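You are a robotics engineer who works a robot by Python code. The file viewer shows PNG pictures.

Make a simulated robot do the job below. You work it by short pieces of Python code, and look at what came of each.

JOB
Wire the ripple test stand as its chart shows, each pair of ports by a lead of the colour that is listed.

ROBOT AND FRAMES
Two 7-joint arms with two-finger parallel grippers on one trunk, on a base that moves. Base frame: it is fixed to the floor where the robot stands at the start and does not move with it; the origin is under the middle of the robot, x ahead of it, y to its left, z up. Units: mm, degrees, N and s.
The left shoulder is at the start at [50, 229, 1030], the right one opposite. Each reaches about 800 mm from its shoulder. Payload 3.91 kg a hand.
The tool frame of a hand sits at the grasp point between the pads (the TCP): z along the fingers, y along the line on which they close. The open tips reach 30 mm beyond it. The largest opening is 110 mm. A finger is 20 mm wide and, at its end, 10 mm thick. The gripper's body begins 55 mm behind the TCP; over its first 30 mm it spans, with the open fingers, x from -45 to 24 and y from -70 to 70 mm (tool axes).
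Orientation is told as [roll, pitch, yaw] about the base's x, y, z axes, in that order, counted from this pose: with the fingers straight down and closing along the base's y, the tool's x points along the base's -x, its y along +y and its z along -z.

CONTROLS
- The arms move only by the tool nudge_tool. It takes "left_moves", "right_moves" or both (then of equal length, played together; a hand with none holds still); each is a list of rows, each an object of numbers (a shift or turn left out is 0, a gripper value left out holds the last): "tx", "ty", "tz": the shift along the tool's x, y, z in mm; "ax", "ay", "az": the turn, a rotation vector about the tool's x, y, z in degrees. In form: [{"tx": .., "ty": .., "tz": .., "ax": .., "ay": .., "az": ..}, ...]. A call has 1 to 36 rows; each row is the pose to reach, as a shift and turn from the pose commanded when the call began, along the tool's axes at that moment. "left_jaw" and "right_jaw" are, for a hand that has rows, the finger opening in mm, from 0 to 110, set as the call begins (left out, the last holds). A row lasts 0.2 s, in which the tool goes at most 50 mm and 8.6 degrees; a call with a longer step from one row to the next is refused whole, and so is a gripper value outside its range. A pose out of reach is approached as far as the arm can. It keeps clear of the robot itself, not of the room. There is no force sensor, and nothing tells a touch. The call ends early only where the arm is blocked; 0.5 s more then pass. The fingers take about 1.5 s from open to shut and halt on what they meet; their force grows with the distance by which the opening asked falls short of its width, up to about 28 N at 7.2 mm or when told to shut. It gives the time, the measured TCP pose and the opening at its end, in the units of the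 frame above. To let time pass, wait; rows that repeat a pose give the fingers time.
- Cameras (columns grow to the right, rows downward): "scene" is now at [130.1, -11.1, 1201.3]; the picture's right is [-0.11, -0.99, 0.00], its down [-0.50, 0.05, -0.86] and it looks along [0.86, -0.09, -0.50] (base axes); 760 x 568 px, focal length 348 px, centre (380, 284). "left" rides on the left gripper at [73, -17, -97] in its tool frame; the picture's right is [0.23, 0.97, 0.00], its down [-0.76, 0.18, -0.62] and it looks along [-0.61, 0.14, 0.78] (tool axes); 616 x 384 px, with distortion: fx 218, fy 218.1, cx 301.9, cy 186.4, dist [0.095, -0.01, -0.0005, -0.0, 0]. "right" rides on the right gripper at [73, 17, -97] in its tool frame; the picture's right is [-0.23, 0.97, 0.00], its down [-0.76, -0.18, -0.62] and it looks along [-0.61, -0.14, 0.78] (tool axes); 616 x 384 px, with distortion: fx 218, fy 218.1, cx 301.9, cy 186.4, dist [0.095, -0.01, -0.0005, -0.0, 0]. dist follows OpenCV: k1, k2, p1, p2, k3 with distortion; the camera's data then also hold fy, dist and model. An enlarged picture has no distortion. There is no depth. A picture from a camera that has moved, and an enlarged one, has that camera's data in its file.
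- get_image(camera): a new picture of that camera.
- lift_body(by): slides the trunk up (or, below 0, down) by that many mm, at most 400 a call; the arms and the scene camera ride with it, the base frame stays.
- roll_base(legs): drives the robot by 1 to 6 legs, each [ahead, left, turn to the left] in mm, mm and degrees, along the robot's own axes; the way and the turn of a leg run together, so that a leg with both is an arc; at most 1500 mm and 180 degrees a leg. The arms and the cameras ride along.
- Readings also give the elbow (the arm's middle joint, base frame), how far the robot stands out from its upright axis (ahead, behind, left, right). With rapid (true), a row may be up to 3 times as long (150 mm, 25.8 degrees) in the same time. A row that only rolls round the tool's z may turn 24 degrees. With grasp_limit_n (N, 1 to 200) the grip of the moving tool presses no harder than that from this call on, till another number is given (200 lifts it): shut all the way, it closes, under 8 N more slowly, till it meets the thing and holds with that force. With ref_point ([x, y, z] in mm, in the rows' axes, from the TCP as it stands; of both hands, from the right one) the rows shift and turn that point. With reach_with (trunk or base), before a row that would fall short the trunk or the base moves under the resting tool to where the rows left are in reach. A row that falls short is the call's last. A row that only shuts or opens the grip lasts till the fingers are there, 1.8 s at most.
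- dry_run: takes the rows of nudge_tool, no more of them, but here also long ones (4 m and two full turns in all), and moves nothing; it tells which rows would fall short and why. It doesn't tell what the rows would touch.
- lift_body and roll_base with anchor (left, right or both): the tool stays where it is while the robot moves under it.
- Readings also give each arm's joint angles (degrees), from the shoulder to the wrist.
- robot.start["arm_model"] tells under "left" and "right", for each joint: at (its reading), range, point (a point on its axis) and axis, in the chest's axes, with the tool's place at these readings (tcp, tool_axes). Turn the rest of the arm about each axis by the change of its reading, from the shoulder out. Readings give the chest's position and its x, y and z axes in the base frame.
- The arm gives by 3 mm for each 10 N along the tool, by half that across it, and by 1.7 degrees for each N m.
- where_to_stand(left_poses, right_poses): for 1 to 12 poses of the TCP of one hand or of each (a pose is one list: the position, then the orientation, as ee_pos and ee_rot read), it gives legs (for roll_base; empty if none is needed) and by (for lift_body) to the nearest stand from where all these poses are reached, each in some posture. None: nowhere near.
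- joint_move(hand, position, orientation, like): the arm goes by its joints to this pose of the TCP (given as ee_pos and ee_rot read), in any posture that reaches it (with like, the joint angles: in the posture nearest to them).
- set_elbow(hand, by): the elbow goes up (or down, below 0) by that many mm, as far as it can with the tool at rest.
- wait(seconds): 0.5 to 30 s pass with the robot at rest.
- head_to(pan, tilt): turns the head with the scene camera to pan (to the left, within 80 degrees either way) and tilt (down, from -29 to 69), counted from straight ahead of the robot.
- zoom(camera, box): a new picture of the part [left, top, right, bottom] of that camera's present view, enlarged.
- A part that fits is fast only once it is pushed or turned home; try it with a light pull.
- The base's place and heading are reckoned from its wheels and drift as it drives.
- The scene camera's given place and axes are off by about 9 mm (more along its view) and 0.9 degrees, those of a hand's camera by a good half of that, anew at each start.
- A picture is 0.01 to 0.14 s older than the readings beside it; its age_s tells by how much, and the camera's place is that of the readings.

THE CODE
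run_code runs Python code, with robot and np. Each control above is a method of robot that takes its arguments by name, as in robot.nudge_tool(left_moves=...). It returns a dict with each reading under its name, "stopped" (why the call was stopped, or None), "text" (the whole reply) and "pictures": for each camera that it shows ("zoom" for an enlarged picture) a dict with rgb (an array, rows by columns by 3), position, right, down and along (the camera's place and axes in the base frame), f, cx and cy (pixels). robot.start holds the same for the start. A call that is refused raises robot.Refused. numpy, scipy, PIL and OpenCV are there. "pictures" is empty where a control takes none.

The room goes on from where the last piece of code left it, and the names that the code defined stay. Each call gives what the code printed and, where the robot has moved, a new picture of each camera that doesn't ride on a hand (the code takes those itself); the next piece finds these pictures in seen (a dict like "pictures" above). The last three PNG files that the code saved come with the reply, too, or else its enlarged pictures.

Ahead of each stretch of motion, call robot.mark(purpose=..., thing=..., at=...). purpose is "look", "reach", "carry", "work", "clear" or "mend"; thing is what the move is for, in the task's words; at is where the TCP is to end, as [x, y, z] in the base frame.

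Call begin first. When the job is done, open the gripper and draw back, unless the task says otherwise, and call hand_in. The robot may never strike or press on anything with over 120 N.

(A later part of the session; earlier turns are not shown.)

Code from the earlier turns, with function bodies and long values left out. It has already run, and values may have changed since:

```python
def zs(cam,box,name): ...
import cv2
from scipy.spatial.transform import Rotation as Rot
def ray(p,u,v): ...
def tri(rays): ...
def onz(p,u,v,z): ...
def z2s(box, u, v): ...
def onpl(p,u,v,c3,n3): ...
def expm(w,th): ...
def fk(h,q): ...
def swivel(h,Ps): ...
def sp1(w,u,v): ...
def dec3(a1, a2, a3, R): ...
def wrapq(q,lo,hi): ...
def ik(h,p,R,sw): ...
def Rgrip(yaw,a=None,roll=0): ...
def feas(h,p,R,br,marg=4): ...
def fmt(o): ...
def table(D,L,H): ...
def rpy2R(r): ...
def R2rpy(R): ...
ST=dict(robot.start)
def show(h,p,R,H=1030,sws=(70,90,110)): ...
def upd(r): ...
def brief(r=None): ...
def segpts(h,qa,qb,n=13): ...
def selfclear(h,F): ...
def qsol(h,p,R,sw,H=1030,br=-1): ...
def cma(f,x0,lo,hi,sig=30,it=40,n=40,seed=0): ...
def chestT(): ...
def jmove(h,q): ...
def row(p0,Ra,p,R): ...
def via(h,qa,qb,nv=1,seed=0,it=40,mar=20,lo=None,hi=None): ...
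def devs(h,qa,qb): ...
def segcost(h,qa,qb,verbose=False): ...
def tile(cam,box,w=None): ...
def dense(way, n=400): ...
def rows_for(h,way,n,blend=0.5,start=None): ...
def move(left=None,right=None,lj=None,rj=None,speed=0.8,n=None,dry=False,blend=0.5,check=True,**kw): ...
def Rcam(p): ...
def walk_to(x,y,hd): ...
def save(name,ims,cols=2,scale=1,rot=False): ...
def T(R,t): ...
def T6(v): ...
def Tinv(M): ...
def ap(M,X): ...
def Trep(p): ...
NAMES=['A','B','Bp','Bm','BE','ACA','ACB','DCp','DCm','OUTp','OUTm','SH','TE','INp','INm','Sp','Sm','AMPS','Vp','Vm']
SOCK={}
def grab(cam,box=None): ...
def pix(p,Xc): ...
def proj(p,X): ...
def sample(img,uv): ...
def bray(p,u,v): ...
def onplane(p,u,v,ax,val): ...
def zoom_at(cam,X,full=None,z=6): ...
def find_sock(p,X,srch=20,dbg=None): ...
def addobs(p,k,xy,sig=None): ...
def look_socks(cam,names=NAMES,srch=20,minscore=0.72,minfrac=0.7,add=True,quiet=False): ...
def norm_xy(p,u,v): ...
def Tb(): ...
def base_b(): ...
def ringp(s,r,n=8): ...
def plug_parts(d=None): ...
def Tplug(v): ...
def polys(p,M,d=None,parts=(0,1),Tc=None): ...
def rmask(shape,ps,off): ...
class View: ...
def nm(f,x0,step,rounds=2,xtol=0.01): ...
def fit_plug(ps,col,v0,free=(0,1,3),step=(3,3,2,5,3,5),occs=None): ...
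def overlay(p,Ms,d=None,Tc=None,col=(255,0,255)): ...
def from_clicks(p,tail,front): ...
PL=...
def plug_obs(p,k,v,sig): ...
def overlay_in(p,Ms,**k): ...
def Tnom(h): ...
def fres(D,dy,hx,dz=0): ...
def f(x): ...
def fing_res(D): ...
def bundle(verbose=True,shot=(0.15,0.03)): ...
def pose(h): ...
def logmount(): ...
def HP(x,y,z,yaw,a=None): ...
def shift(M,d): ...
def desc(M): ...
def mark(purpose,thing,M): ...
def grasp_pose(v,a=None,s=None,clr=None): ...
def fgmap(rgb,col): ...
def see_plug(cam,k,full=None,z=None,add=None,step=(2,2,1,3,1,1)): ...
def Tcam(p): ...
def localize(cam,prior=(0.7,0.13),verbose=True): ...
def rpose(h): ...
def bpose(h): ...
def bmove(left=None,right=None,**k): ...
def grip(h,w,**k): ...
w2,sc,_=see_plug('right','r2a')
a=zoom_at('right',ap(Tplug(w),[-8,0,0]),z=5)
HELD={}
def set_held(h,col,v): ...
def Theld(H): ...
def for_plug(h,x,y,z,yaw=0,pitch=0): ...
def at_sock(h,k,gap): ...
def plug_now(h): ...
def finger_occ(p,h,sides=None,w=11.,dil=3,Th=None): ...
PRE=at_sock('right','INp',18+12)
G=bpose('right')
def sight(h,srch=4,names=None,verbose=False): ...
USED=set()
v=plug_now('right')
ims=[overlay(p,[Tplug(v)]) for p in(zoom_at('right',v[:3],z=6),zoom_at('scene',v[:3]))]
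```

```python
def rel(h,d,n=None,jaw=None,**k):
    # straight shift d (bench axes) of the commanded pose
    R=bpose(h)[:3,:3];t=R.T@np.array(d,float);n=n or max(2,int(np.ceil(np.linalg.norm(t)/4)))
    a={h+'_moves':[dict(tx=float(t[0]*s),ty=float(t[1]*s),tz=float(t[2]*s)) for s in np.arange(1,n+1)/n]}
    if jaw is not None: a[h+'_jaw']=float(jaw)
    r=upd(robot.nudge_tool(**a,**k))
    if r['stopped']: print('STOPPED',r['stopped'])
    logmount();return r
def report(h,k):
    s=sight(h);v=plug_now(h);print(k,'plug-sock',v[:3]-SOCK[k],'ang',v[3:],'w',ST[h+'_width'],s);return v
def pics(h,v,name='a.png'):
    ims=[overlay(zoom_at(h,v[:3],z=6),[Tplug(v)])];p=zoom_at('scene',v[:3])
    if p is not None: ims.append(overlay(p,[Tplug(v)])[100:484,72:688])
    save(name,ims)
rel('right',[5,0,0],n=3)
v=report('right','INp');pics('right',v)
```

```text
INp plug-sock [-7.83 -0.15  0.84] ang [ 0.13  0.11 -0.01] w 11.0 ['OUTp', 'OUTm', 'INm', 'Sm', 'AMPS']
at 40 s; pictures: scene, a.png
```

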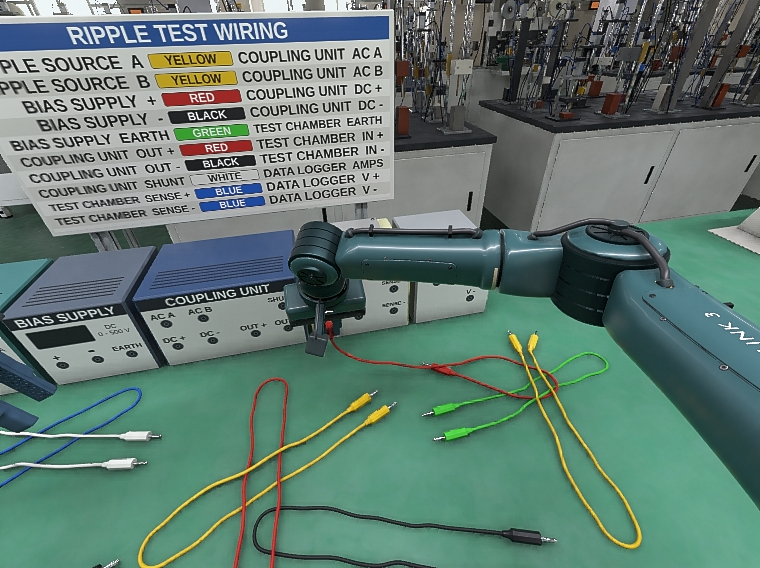

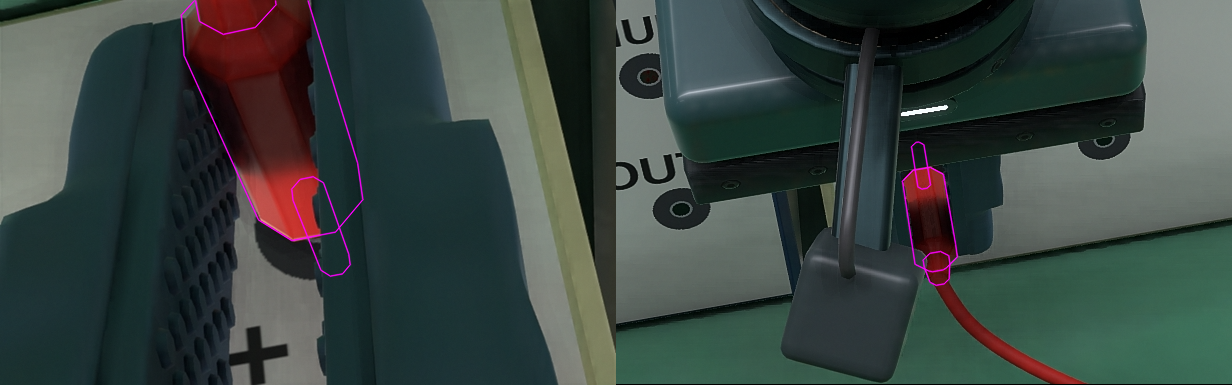

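```python
rel('right',[9.5,0,0],n=4)
v=report('right','INp');pics('right',v)
```

```text
INp plug-sock [-1.29  0.07  0.95] ang [-0.   -0.28 -0.34] w 11.0 ['OUTp', 'OUTm', 'INm', 'Sm']
at 41 s; pictures: scene, a.png
```

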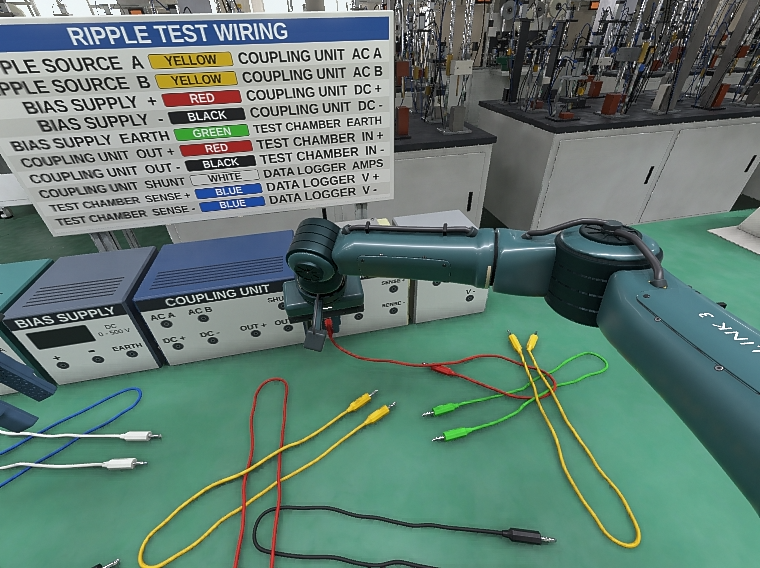

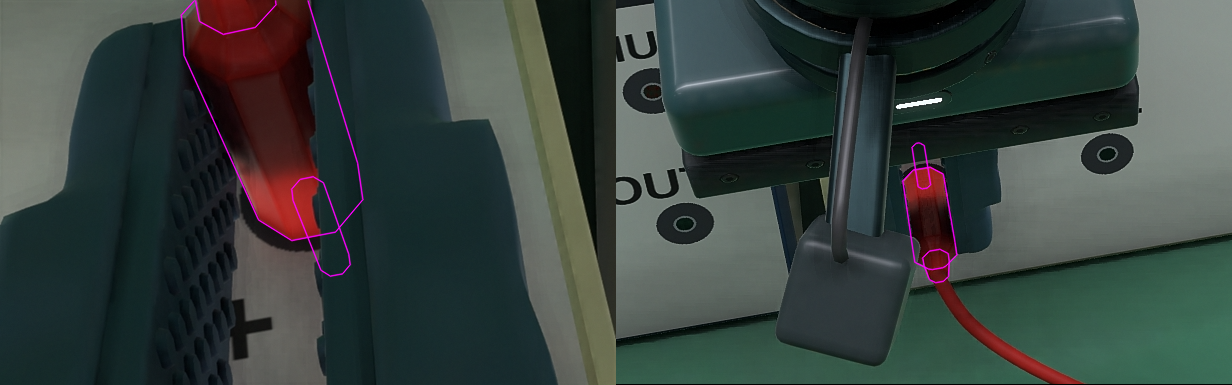

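```python
mark('clear','red plug in TEST CHAMBER IN +',shift(bpose('right'),[-30,0,50]))
rel('right',[-3.5,0,0],n=3,jaw=28);USED.add('INp')
s=sight('right');print(ST['right_width'],plug_now('right'))
def check_in(cams,k,col):
    out=[]
    for cam in cams:
        v0=np.r_[SOCK[k],0,0,0];full=grab(cam);p=zoom_at(cam,SOCK[k]-[12,0,0],full,z=6 if cam=='scene' else 4.5)
        if p is None: continue
        v,sc=fit_plug([p],col,v0,free=(0,1),step=(1,1,1,1,1,1));print(cam,k,'in socket: gap %.1f lat %.1f score %.2f'%(-(v-v0)[0],(v-v0)[1],sc))
        im=overlay(p,[Tplug(v0)]);out.append(im if cam!='scene' else im[100:484,72:688])
    return out
ims=check_in(['right'],'INp','red')
w,sc,p=see_plug('scene','r2b');print(w,sc)
save('a.png',ims+[overlay(p,[Tplug(w)])[100:484,72:688]])
```

```text
28.0 [ -0.38 -94.98  45.8    0.52   0.28  -0.03]
right INp in socket: gap -0.9 lat -0.2 score 0.91
[-110.02 -254.07    6.     50.64    0.      0.  ] 1.015429139137268
at 42 s; pictures: scene, a.png
```

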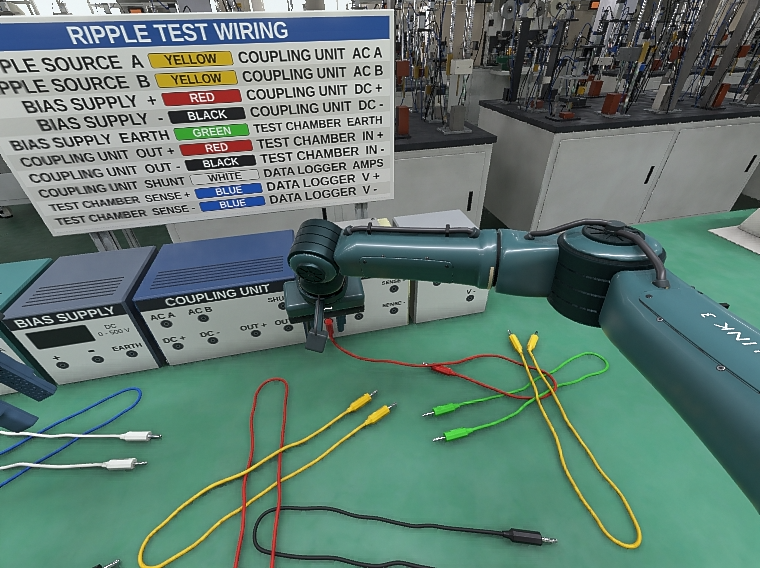

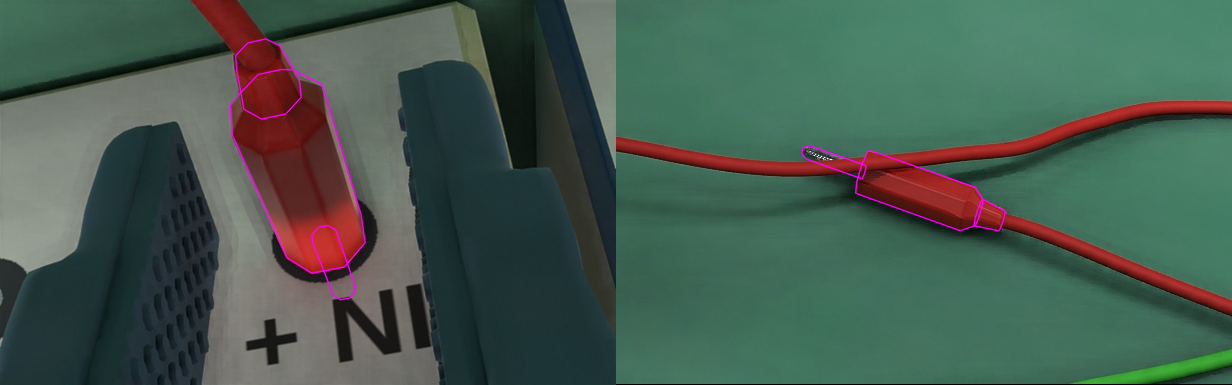

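```python
PL['r2b']=('red',w)
Sf=grab('scene');Rf=grab('right')
ps=grab('scene',[320,300,480,420]);pr=grab('right',[0,0,330,206])
fs=fgmap(ps['rgb'],'red');fr=fgmap(pr['rgb'],'red')
for y in range(-110,-300,-15):
    xs,zs_=np.meshgrid(np.arange(-140,-40,.5),np.arange(1,50,.5));G=np.stack([xs,0*xs+y,zs_],-1)
    a=np.nan_to_num(sample(fs,proj(ps,G)),nan=-1);b=np.nan_to_num(sample(fr,proj(pr,G)),nan=-1);m=(a>0)&(b>0)
    print(y,G[m].mean(0) if m.any() else None,G[m].std(0) if m.any() else '', 'x at h=10:',xs[18][a[18]>0].mean() if (a[18]>0).any() else None)
save('a.png',[pr,ps['rgb'][100:484,72:688]])
```

```text
-110 [ -59.97 -110.     33.13] [10.56  0.    9.73] x at h=10: -40.75
-125 [ -67.89 -125.     23.71] [13.59  0.   13.65] x at h=10: -54.25
-140 [ -77.89 -140.     20.91] [11.24  0.   12.21] x at h=10: -67.0
-155 [ -90.78 -155.     26.24] [5.58 0.   7.04] x at h=10: -75.0
-170 [ -95.88 -170.     26.15] [3.48 0.   5.08] x at h=10: -81.0
-185 [ -96.47 -185.     21.16] [2.25 0.   3.15] x at h=10: -85.5
-200 [ -93.65 -200.      9.4 ] [1.59 0.   2.09] x at h=10: -92.75
-215 None  x at h=10: -100.5
-230 None  x at h=10: -106.5
-245 None  x at h=10: -109.5
-260 None  x at h=10: -119.0
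-275 None  x at h=10: -125.77777777777777
-290 None  x at h=10: -118.91666666666667
at 42 s; pictures: a.png
```

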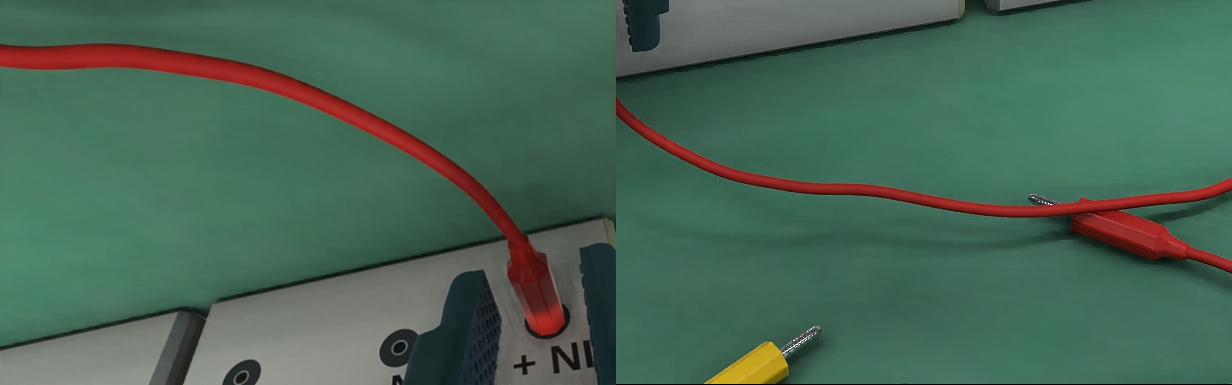

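```python
def leave(h,up=40,back=22): return shift(bpose(h),[-back,0,up])
w=PL['r2b'][1];G=grasp_pose(w);B=grasp_pose(w,a=10,s=-50)
mark('reach','red lead',G)
bmove(right=[leave('right'),HP(-110,-230,100,35,16),shift(B,[0,0,26])],rj=18,speed=0.65)
print(sight('right',verbose=True))
w,sc,p=see_plug('right','r2b');print(w,sc)
q=grab('scene',[405,330,510,408])
save('a.png',[overlay(p,[Tplug(w)]),grab('right')]+check_in(['scene'],'INp','red')+[q['rgb'][100:484,72:688]])
```

```text
right n 13 err [-1.12  0.51  0.26] 0.2 deg w 17.9 q [ 80  58 -88 109  82 -75   2] chest z 1103.3
loc right 1 [-0.39 -0.01 -0.33 -0.01 -0.07  0.01] res 0.1
['Vm']
[-108.89 -255.47    6.     48.97    0.      0.  ] 0.8559335470199585
scene INp in socket: gap -0.4 lat -0.1 score 0.99
at 45 s; pictures: scene, a.png
```

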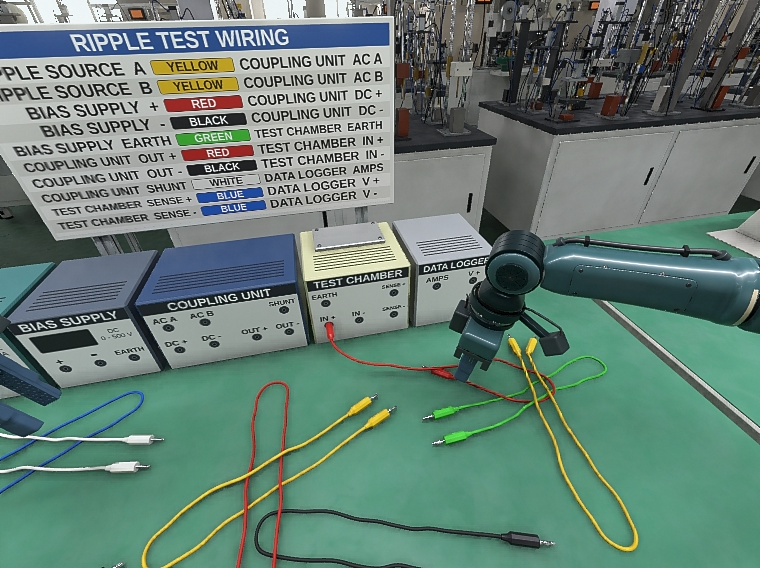

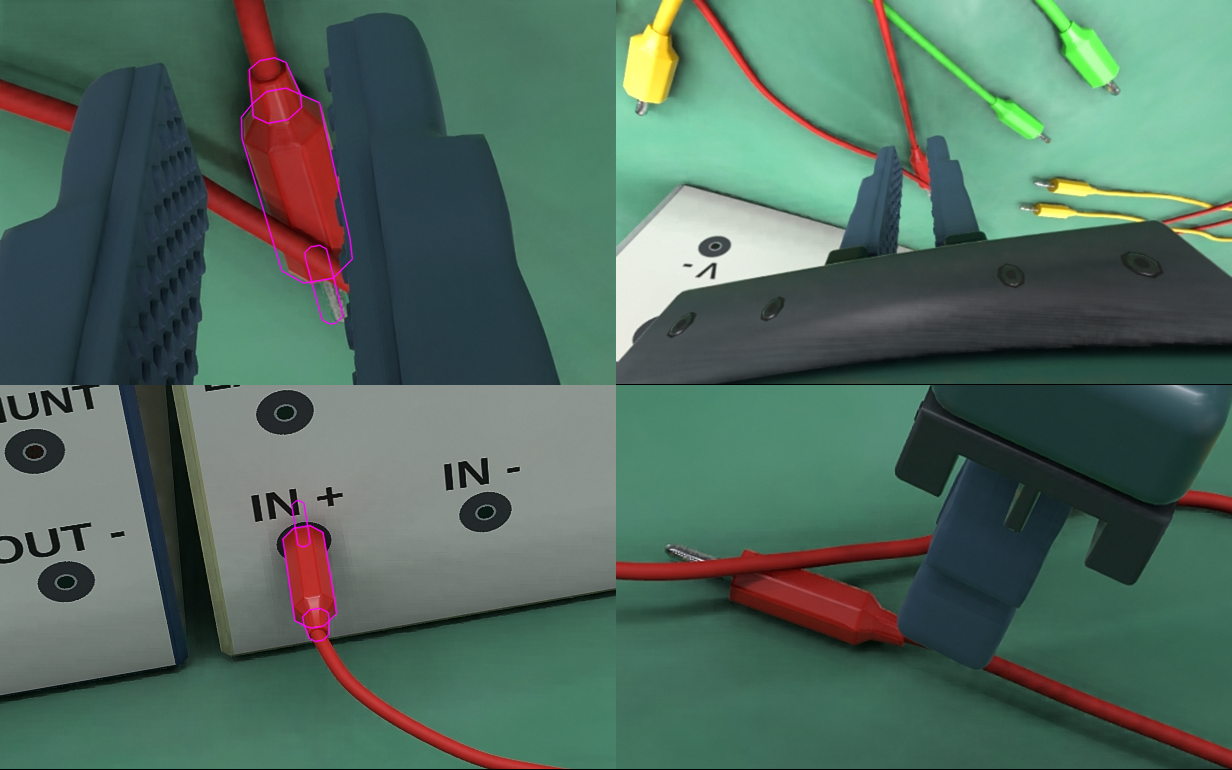

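```python
def see_plug(cam,k,full=None,z=None,add=None,step=(2,2,1,3,1,1)):
    col,v=PL[k];X=ap(Tplug(v),[-15,0,0]);full=full or grab(cam)
    z=z or min(6,max(2.5,np.linalg.norm(Tcam(full)[:3,3]-X)/35))
    p=zoom_at(cam,X,full,z)
    if p is None: return None,0,None
    occ=None if cam=='scene' else [finger_occ(p,cam,w=ST[cam+'_width'])]
    w,sc=fit_plug([p],col,v,step=step,occs=occ)
    if add and sc>0.88: plug_obs(p,add,w,0.0007 if cam=='scene' else 0.0015)
    return w,sc,p
w,sc,p=see_plug('right','r2b');print(w,sc)
w=(w+PL['r2b'][1])/2
G=grasp_pose(w)
bmove(right=[grasp_pose(w,a=10,s=-50,clr=1.2),grasp_pose(w,a=10,s=-22,clr=1.0),grasp_pose(w,s=-18,clr=0.3)],n=14,blend=0.08)
print(sight('right',verbose=True),desc(bpose('right')),desc(G))
w2,sc,p=see_plug('right','r2b');print(w2,sc)
q=grab('scene',[405,330,510,408])
save('a.png',[overlay(p,[Tplug(w2)]),q['rgb'][100:484,72:688]])
```

```text
[-109.67 -254.66    6.     50.95    0.      0.  ] 0.7921324372291565
right n 14 err [ 1.12 -1.46  0.19] 0.5 deg w 17.9 q [ 73  60 -86 108  78 -60   0] chest z 1103.3
loc right 1 [ 0.35  0.3   0.29 -0.02  0.06 -0.04] res 0.1
['Vm'] (-127.6 -277.5 32.0 | 0.1 -21.9 50.4) (-128.3 -277.0 32.2 | 0.0 -22.0 50.8)
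[-109.53 -254.82    6.     51.28    0.      0.  ] 0.9038934111595154
at 48 s; pictures: scene, a.png
```

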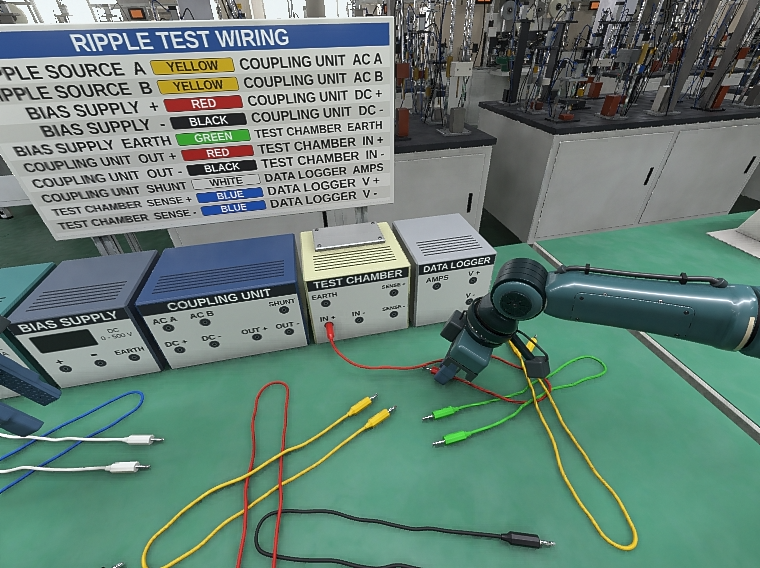

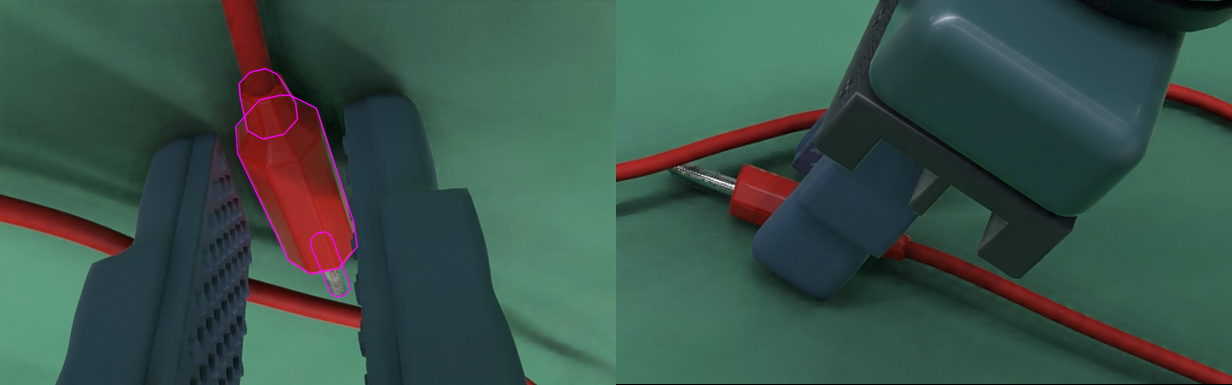

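```python
grip('right',0)
set_held('right','red',w2)
G=bpose('right');ax=Tplug(w2)[:3,0]
PRE=at_sock('right','OUTp',18+7)
mark('carry','red lead to COUPLING UNIT OUT +',at_sock('right','OUTp',0))
bmove(right=[shift(G,-ax*16+[0,0,2]),shift(G,-ax*20+[0,0,55]),HP(-112,-170,105,35),HP(-100,-20,95,10),shift(PRE,[-22,0,3]),PRE],speed=0.55,blend=0.2)
def held_check(h,v):
    p=zoom_at(h,ap(Tplug(v),[-15,0,0]),z=5);occ=[finger_occ(p,h)]
    w,sc=fit_plug([p],HELD[h]['col'],v,free=(0,1),step=(1,1,1,1,1,1),occs=occ)
    w4,sc4=fit_plug([p],HELD[h]['col'],w,free=(0,1,3,4),step=(.5,.5,1,1,1,1),occs=occ)
    print('in hand: shift',(w-v)[:2],'%.2f'%sc,' with angles',(w4-v)[[0,1,3,4]],'%.2f'%sc4);return w,w4
v=report('right','OUTp');held_check('right',v);pics('right',v)
```

```text
right width 10.9 None
held right {'col': 'red', 'x': -17.82, 'z': 34.86, 'a': 21.86, 'y': 0.0, 'yaw': 0.0}
right n 18 err [-2.9   0.54 -0.22] 0.5 deg w 10.8 q [ 80  -4 -88  65  59 -82  72] chest z 1106.6
OUTp plug-sock [-26.18   0.04   2.3 ] ang [ 0.35  0.43 -0.01] w 10.8 ['DCp', 'DCm', 'INm', 'Sm']
in hand: shift [-0.55  0.03] 0.68  with angles [-0.46  0.03  0.08  0.19] 0.68
at 53 s; pictures: scene, a.png
```

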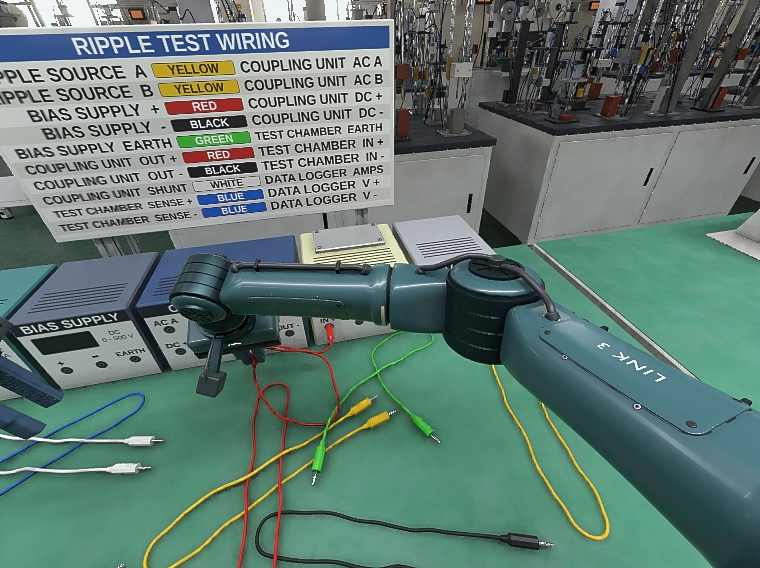

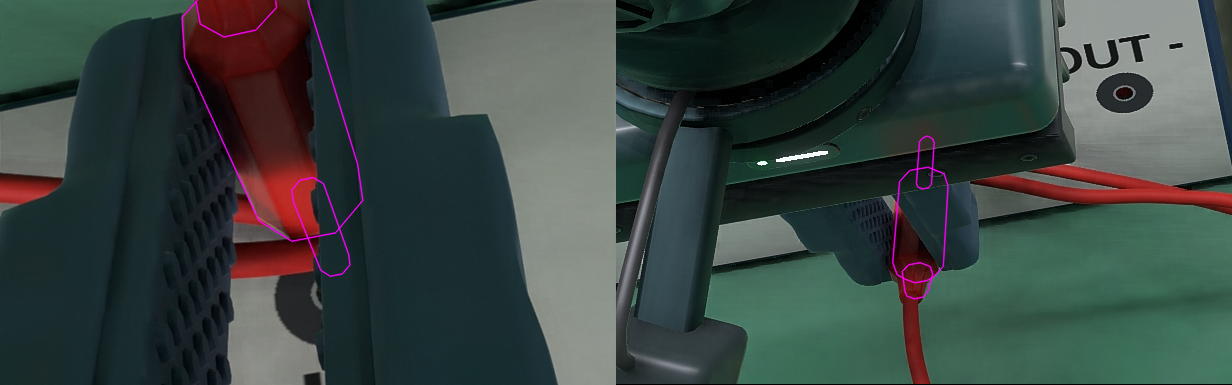

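```python
save('a.png',[grab('scene',[220,310,460,490])])
save('b.png',[grab('right'),grab('right',[200,80,420,218]),grab('left'),grab('left',[250,130,420,236])],rot=True)
```

```text
at 53 s; pictures: a.png, b.png
```

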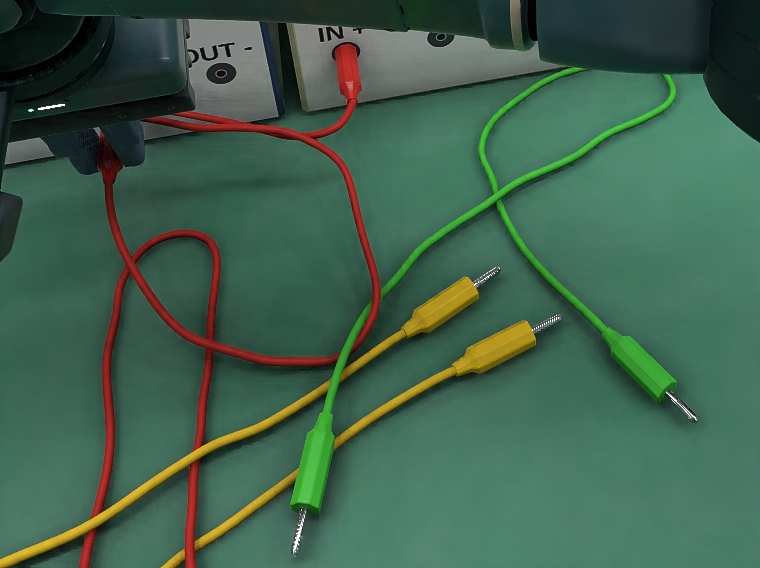

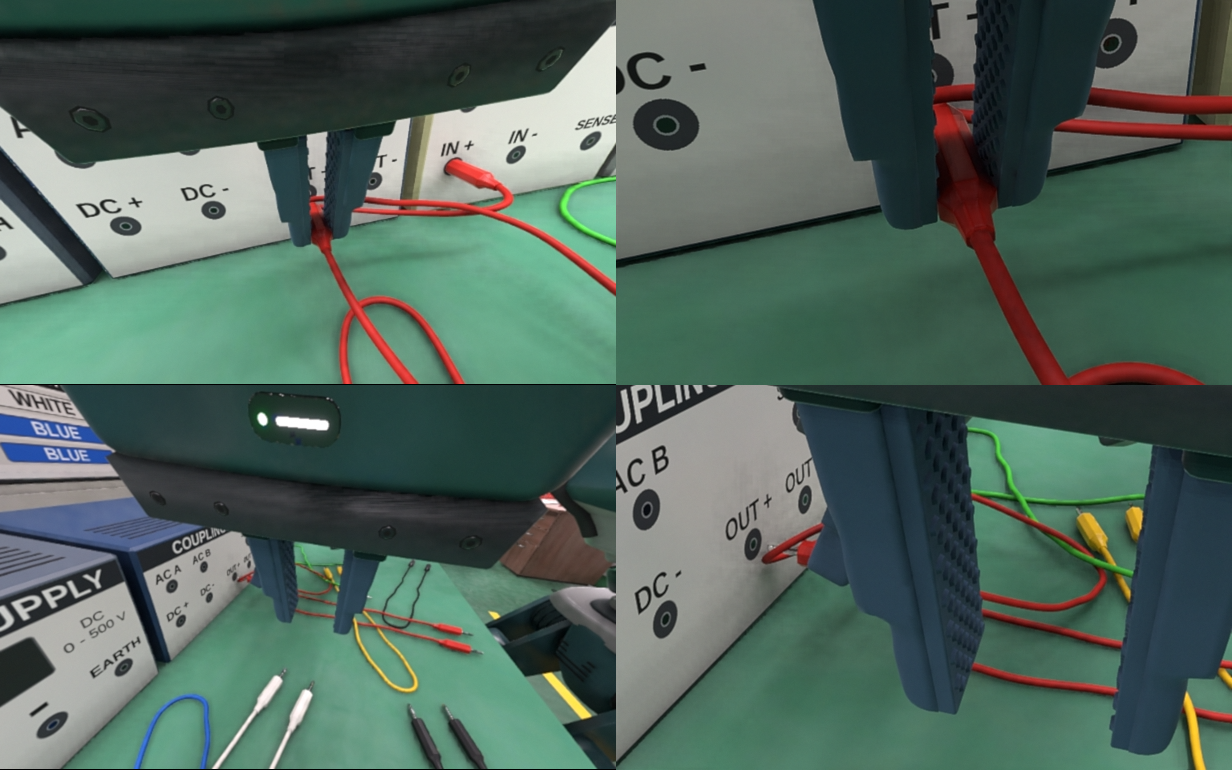

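```python
M=for_plug('right',-75,-5,40,-55,-20)
mark('mend','red cable hooked on the pin',M)
bmove(right=[for_plug('right',-55,22,46,-25,-8),M],speed=0.6)
save('a.png',[grab('scene',[220,310,460,490])])
save('b.png',[grab('right'),grab('left',[230,130,400,236])],rot=True)
```

```text
right n 14 err [-0.09  2.05  1.19] 0.4 deg w 10.8 q [ 78  -7 -76  56  69 -97 116] chest z 1102.5
at 56 s; pictures: scene, a.png, b.png
```

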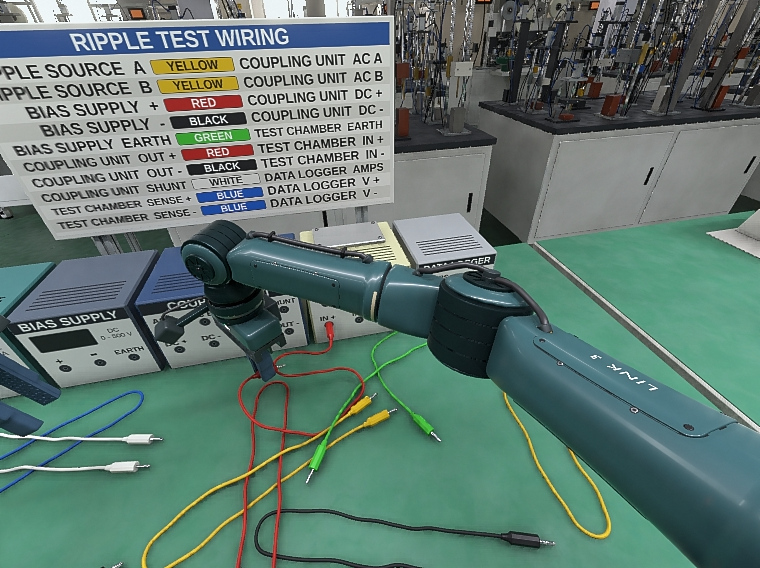

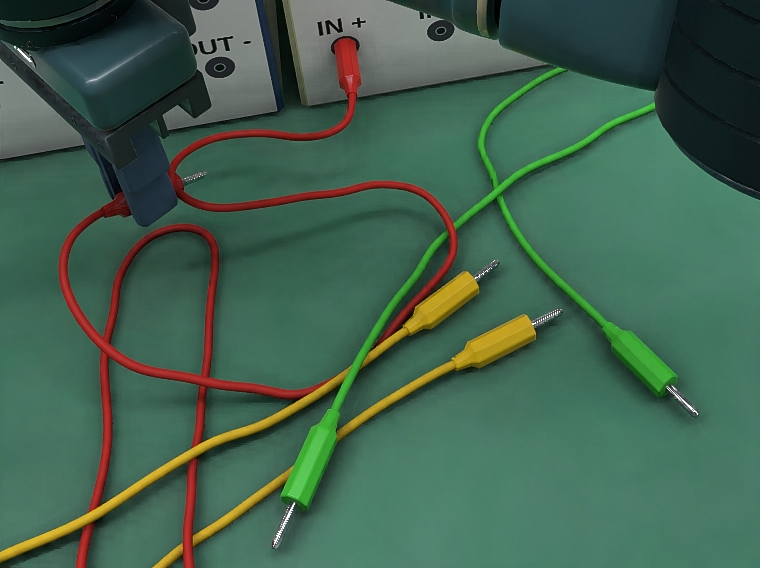

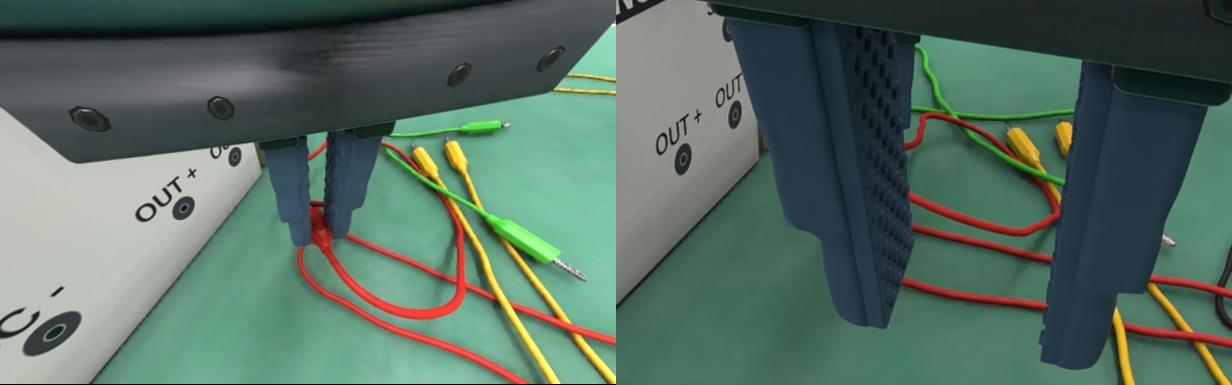

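```python
M=for_plug('right',-118,30,30,-62,-55)
mark('mend','red cable lying on the plug',M)
bmove(right=[for_plug('right',-95,8,38,-60,-50),M],speed=0.7)
save('a.png',[grab('scene',[200,310,440,490])])
```

```text
right n 8 err [ 0.51 -0.89 -0.71] 0.4 deg w 10.8 q [ 65   3 -60  64  85 -87 116] chest z 1103.2
at 58 s; pictures: scene, a.png
```

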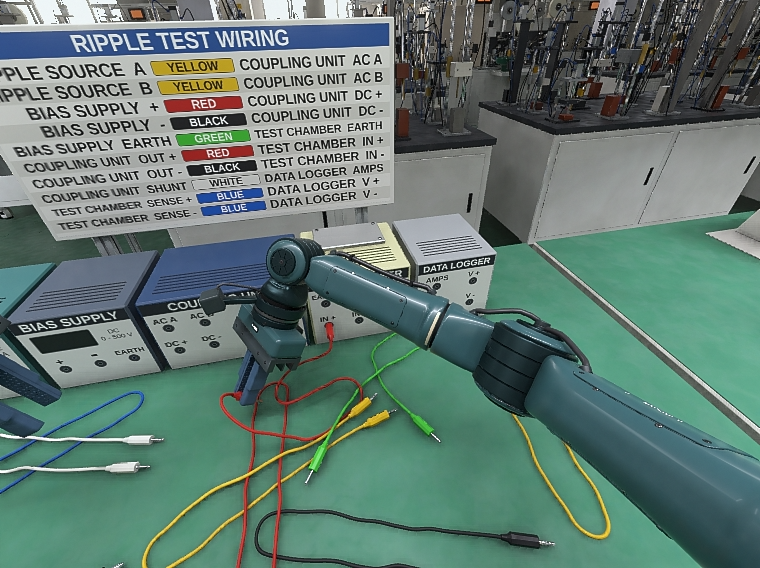

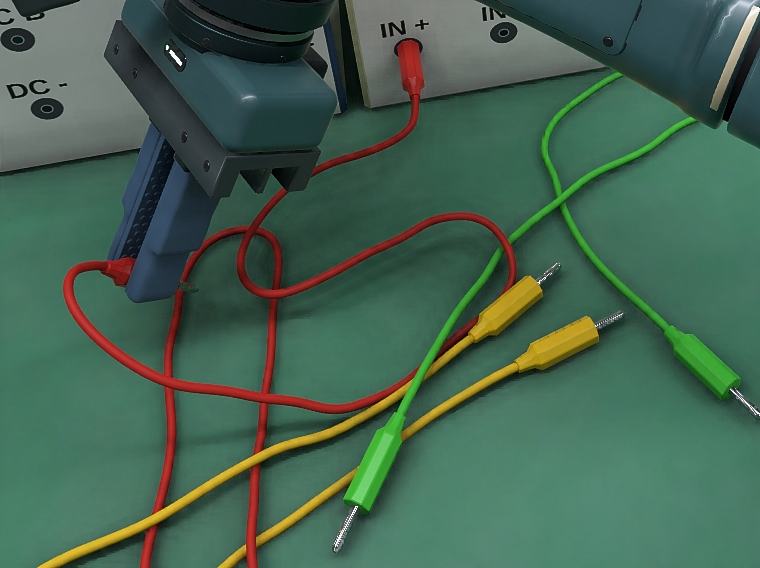

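```python
PRE=at_sock('right','OUTp',18+6)
mark('carry','red lead to COUPLING UNIT OUT +',at_sock('right','OUTp',0))
bmove(right=[for_plug('right',-105,32,58,-40,-30),shift(PRE,[-22,0,4]),PRE],speed=0.7,blend=0.3)
v=report('right','OUTp');held_check('right',v);pics('right',v)
```

```text
right n 17 err [-1.    0.63 -1.24] 0.2 deg w 10.8 q [ 80  -5 -86  64  58 -82  71] chest z 1103.0
OUTp plug-sock [-23.83   1.64  -0.14] ang [0.13 0.25 0.06] w 10.8 ['DCp', 'DCm', 'INm', 'Sm']
in hand: shift [-0.58  0.04] 0.68  with angles [-0.02  0.1   0.34  1.03] 0.68
at 62 s; pictures: scene, a.png
```

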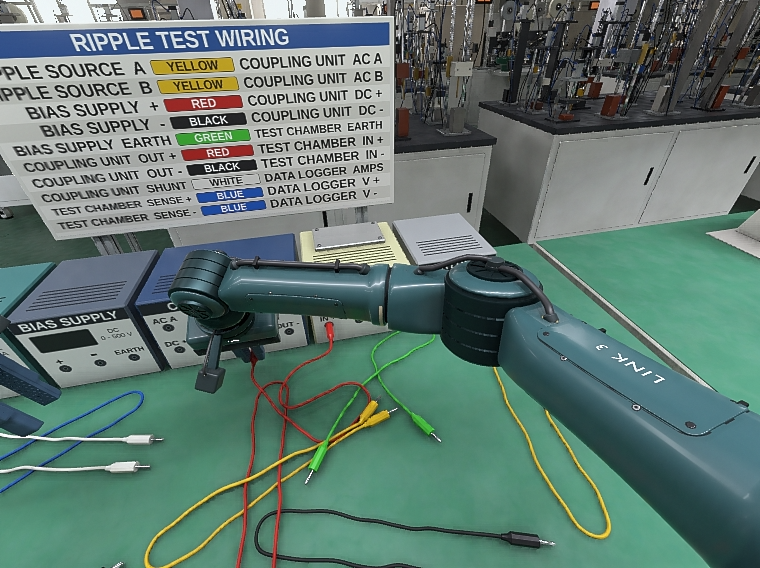

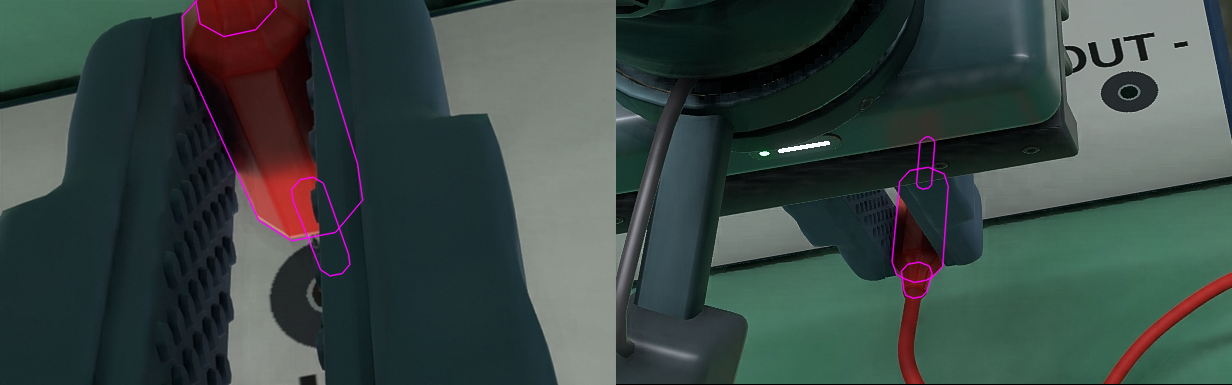

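```python
LABEL=dict(A='RIPPLE SOURCE A',B='RIPPLE SOURCE B',Bp='BIAS SUPPLY +',Bm='BIAS SUPPLY -',BE='BIAS SUPPLY EARTH',ACA='COUPLING UNIT AC A',ACB='COUPLING UNIT AC B',DCp='COUPLING UNIT DC +',DCm='COUPLING UNIT DC -',OUTp='COUPLING UNIT OUT +',OUTm='COUPLING UNIT OUT -',SH='COUPLING UNIT SHUNT',TE='TEST CHAMBER EARTH',INp='TEST CHAMBER IN +',INm='TEST CHAMBER IN -',Sp='TEST CHAMBER SENSE +',Sm='TEST CHAMBER SENSE -',AMPS='DATA LOGGER AMPS',Vp='DATA LOGGER V +',Vm='DATA LOGGER V -')
def rowsT(h,Ms,**k):
    A=Tinv(bpose(h));rows=[]
    for M in Ms:
        D=A@M;a=Rot.from_matrix(D[:3,:3]).as_rotvec(degrees=True);rows.append(dict(tx=float(D[0,3]),ty=float(D[1,3]),tz=float(D[2,3]),ax=float(a[0]),ay=float(a[1]),az=float(a[2])))
    r=upd(robot.nudge_tool(**{h+'_moves':rows},**k))
    if r['stopped']: print('STOPPED',r['stopped'])
    logmount();return r
def insert(h,k,dz=0.3,over=1.3,release=True):
    col=HELD[h]['col'];mark('work','%s plug into %s'%(col,LABEL[k]),at_sock(h,k,0))
    g=-(plug_now(h)[0]-SOCK[k][0]);gs=[(g+20.5)/2,20.5,18,14.5,11]
    rowsT(h,[shift(at_sock(h,k,x),[0,0,dz]) for x in gs])
    v=report(h,k);e=v[:3]-SOCK[k];w,_=held_check(h,v)
    if e[0]<-14.6 or abs(w[0]-v[0])>2.0: print('NOT ENTERED?');return False
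    rel(h,[-e[0]+over,0,0],n=4)
    v=report(h,k);e2=v[:3]-SOCK[k];w,_=held_check(h,v)
    if e2[0]+(w[0]-v[0])<-2.2: print('NOT HOME?');return False
    if release: let_go(h,k)
    return True
def let_go(h,k):
    col=HELD[h]['col'];mark('clear','%s plug in %s'%(col,LABEL[k]),shift(bpose(h),[-30,0,50]))
    rel(h,[-3.5,0,0],n=3,jaw=26);USED.add(k);WIRED[k]=col;sight(h);print('width',ST[h+'_width'])
    save('a.png',check_in([h],k,col));HELD.pop(h)
WIRED={'INp':'red'}
HELD['right']['x']+=0.55*np.cos(np.radians(22));HELD['right']['z']-=0.55*np.sin(np.radians(22))
ok=insert('right','OUTp')
```

```text
OUTp plug-sock [-12.25   0.08   0.35] ang [0.03 0.02 0.03] w 10.8 ['ACA', 'DCp', 'DCm', 'OUTm', 'INm', 'Sm']
in hand: shift [ 0.05 -0.02] 0.68  with angles [1.13 0.   0.45 2.1 ] 0.68
OUTp plug-sock [-0.36  0.12  0.44] ang [-0.02 -0.43 -0.27] w 10.8 ['ACA', 'DCp', 'DCm', 'OUTm', 'INm']
in hand: shift [ 0.1  -0.07] 0.68  with angles [ 2.86 -0.34  0.79  6.3 ] 0.70
width 26.1
right OUTp in socket: gap -0.9 lat -0.1 score 0.91
at 66 s; pictures: scene, a.png
```

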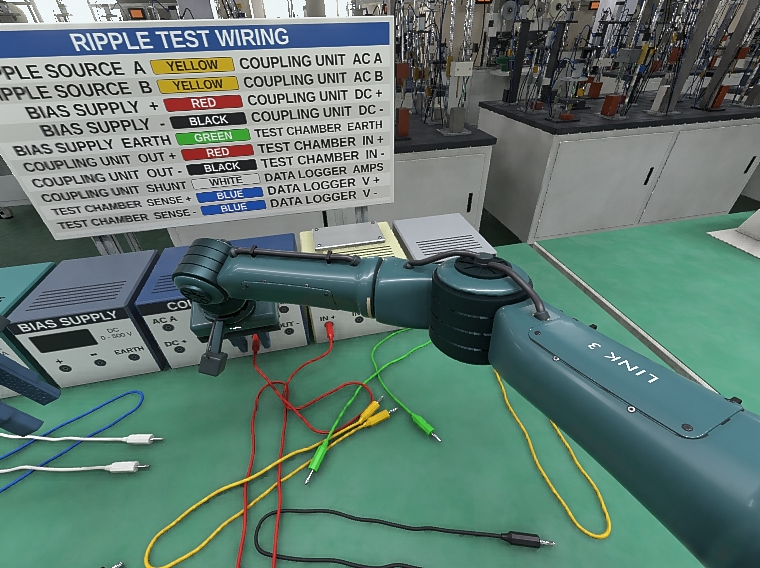

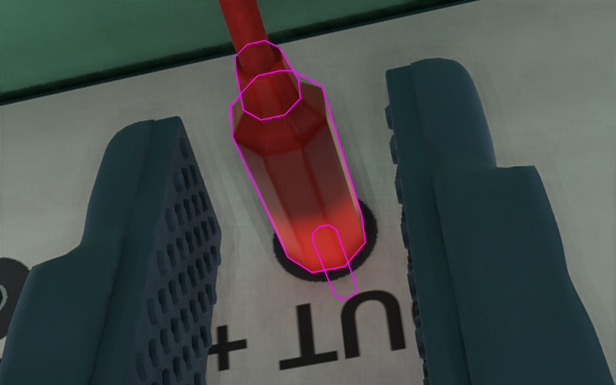

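```python
Sf=grab('scene');sight('scene',verbose=True)
def locate(k,col,tail,front,cam='scene',full=None):
    full=full or grab(cam);a=onplane(full,*tail,2,6);b=onplane(full,*front,2,6)
    PL[k]=(col,np.r_[b,np.degrees(np.arctan2(*(b-a)[1::-1])),0,0]);w,sc,p=see_plug(cam,k,full,step=(3,3,1,5,1,1));PL[k]=(col,w);print(k,w[:4],'%.2f'%sc)
    return overlay(p,[Tplug(w)])[100:484,72:688] if cam=='scene' else overlay(p,[Tplug(w)])
ims=[locate('ga','green',(325,442),(313,469)),locate('gb','green',(414,416),(432,434))]
save('a.png',ims+[grab('scene',[330,370,420,438])['rgb'][100:484,72:688],grab('left',[230,130,400,236])])
```

```text
loc scene 8 [ 0.01 -0.02 -0.    0.01 -0.01  0.01] res 0.2
ga [-230.05  -46.53    6.    148.03] 0.96
gb [-217.88 -214.31    6.   -151.85] 0.96
at 66 s; pictures: a.png
```

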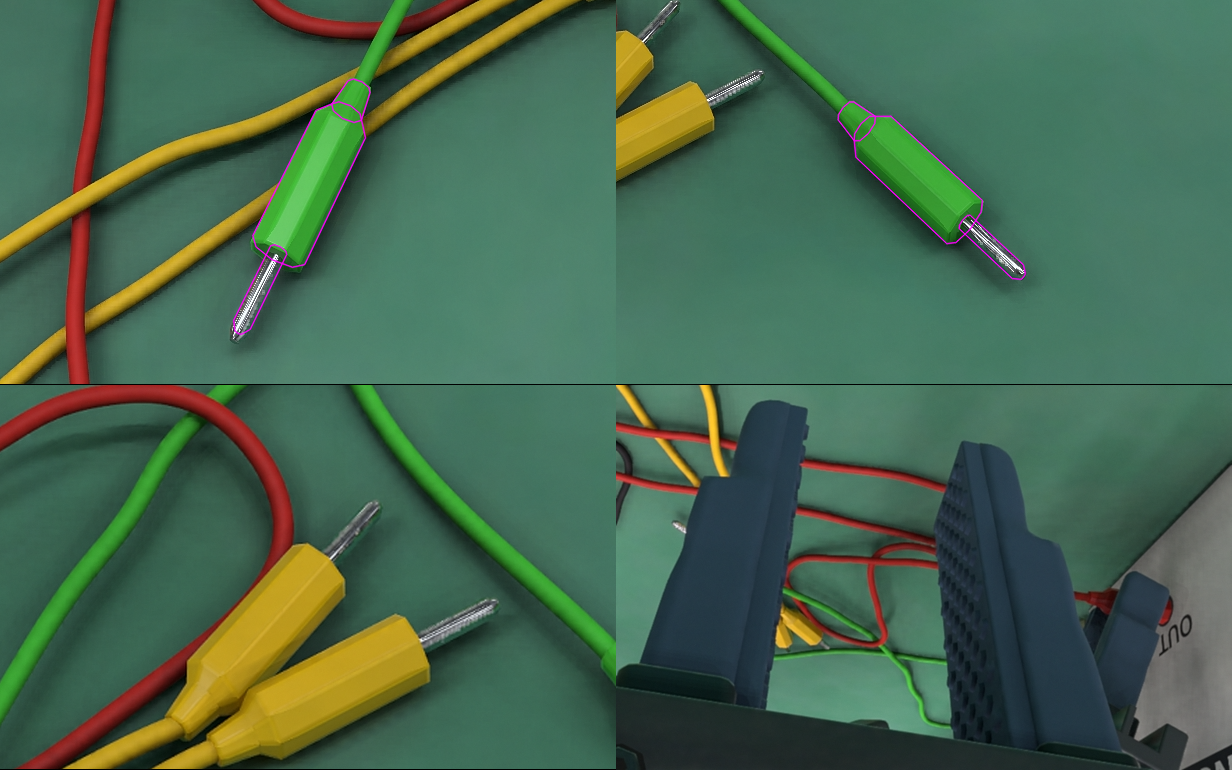

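```python
def topview(x0,x1,y0,y1,z=2,res=0.6,cam='scene',grid=True):
    # bench seen from above, robot at the bottom, from sharp scene tiles
    xs=np.arange(x1,x0,-res);ys=np.arange(y1,y0,-res);G=np.stack(np.broadcast_arrays(xs[:,None],ys[None,:],z+0*xs[:,None]),-1)
    full=grab(cam);uv=proj(full,G);H,W=full['rgb'].shape[:2];lo=np.clip(uv.reshape(-1,2).min(0),0,[W,H]);hi=np.clip(uv.reshape(-1,2).max(0),0,[W,H])
    out=np.zeros(G.shape[:2]+(3,),np.uint8);tw,th=(W/3.2,H/3.2) if res>=0.5 else (W/5,H/5)
    for y in np.arange(lo[1],hi[1],th-4):
        for x in np.arange(lo[0],hi[0],tw-4):
            x=min(x,W-tw);y=min(y,H-th);p=grab(cam,[x,y,x+tw,y+th]);q=(proj(p,G)-.5).astype(np.float32);h,w=p['rgb'].shape[:2]
            m=(q[...,0]>0)&(q[...,1]>0)&(q[...,0]<w-1)&(q[...,1]<h-1);out[m]=cv2.remap(p['rgb'],q[...,0],q[...,1],cv2.INTER_LINEAR)[m]
    if grid:
        for gx in np.arange(np.ceil(x0/50)*50,x1,50):
            for gy in np.arange(np.ceil(y0/50)*50,y1,50): cv2.drawMarker(out,(int((y1-gy)/res),int((x1-gx)/res)),(255,255,255),cv2.MARKER_CROSS,5,1)
            cv2.putText(out,'%d'%gx,(2,int((x1-gx)/res)+4),cv2.FONT_HERSHEY_SIMPLEX,.4,(255,255,255),1,cv2.LINE_AA)
        for gy in np.arange(np.ceil(y0/50)*50,y1,50): cv2.putText(out,'%d'%gy,(int((y1-gy)/res)-14,out.shape[0]-4),cv2.FONT_HERSHEY_SIMPLEX,.4,(255,255,255),1,cv2.LINE_AA)
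    return out
save('a.png',[topview(-400,10,-480,100)])
```

```text
at 66 s; pictures: a.png
```

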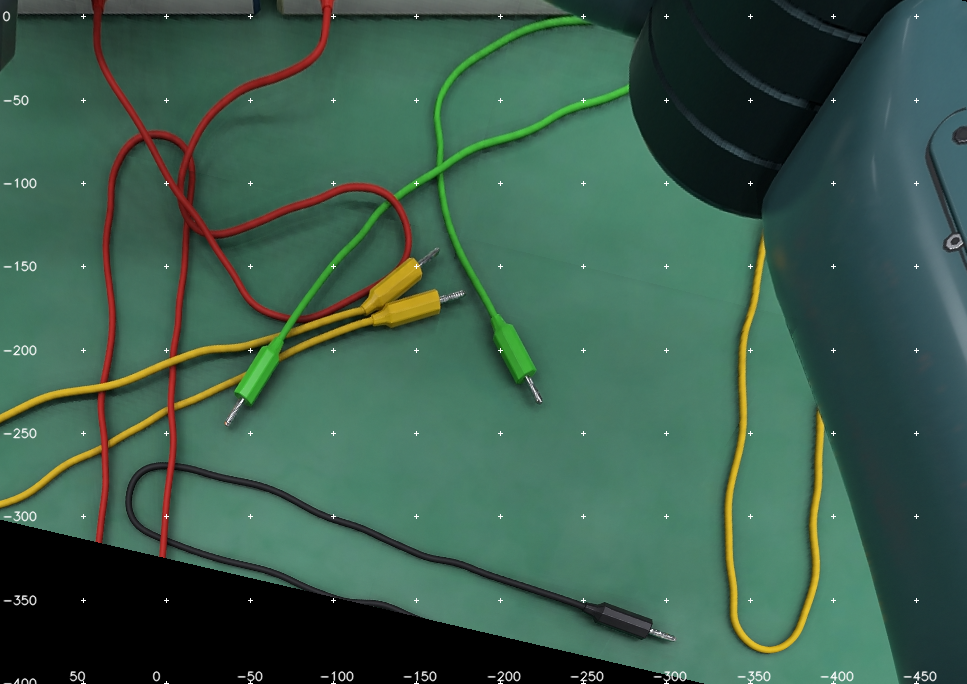

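```python
def chestB(stand=None,H=None):
    if stand is None:
        c,Rc=chestT();return Tinv(Tb())@T(Rc,c)
    return T(Rot.from_euler('z',stand[2],degrees=True).as_matrix(),[stand[0],stand[1],H or ST['chest position'][2]-800])
def opts(h,M,stand=None,sws=(30,50,70,90,110),H=None):
    N=Tinv(chestB(stand,H))@M
    for sw in sws:
        s=[x for x in ik(h,N[:3,3],N[:3,:3],sw) if x[1][5]<0 and x[1][0]>-20]
        if s: mg,q=max(s,key=lambda x:x[0]);print('  ',h,sw,'mg %.0f'%mg,q.round().astype(int))
        else: print('  ',h,'out of reach');break
print('ga');opts('left',grasp_pose(PL['ga'][1]));opts('right',grasp_pose(PL['ga'][1]),sws=(70,90))
print('gb');opts('right',grasp_pose(PL['gb'][1]))
print('k2a');opts('right',grasp_pose(PL['k2a'][1]));opts('left',grasp_pose(PL['k2a'][1]))
for h in('left','right'): print(h,swivel(h,fk(h,np.array(ST[h+'_joint angles']))[2]))
```

```text
ga
   left 30 mg -19 [  47   -6  -48   78   43 -134 -153]
   left 50 mg -8 [  57    1  -63   78   65 -123 -143]
   left 70 mg 4 [  69    5  -79   78   82 -111 -139]
   left 90 mg 17 [  81    5  -96   78   97  -98 -139]
   left 110 mg 25 [  94    2 -113   78  113  -86 -142]
   right 70 mg 24 [ 66  19 -76  90  89 -91 -78]
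   right 90 mg 38 [ 81  20 -95  90 103 -77 -80]
gb
   right 30 mg -25 [  40   11  -35   93   42 -140 -161]
   right 50 mg -13 [  50   21  -52   93   64 -128 -149]
   right 70 mg 1 [  64   28  -72   93   80 -114 -143]
   right 90 mg 16 [  80   30  -94   93   94  -99 -143]
   right 110 mg 26 [  96   26 -115   93  108  -85 -146]
k2a
   right 30 mg -37 [  16   23  -40  138   32 -152  168]
   right 50 mg -23 [  32   35  -55  138   58 -138 -168]
   right 70 mg -6 [  53   43  -77  138   71 -121 -158]
   right 90 mg 6 [  79   43 -102  138   79 -103 -152]
   right 110 mg 6 [ 101   36 -124  138   86  -84 -150]
   left 30 mg 9 [  37  -14  -69   99   44 -100  -21]
   left 50 mg 13 [ 51 -10 -79  99  57 -88 -11]
   left 70 mg 15 [ 66  -8 -90  99  69 -75  -4]
   left 90 mg 13 [  81  -10 -101   99   80  -60    0]
   left 110 mg 9 [  96  -14 -111   99   92  -45    2]
left 86.04129731355151
right 82.61714621373535
at 66 s; pictures: none, as the robot has not moved
```

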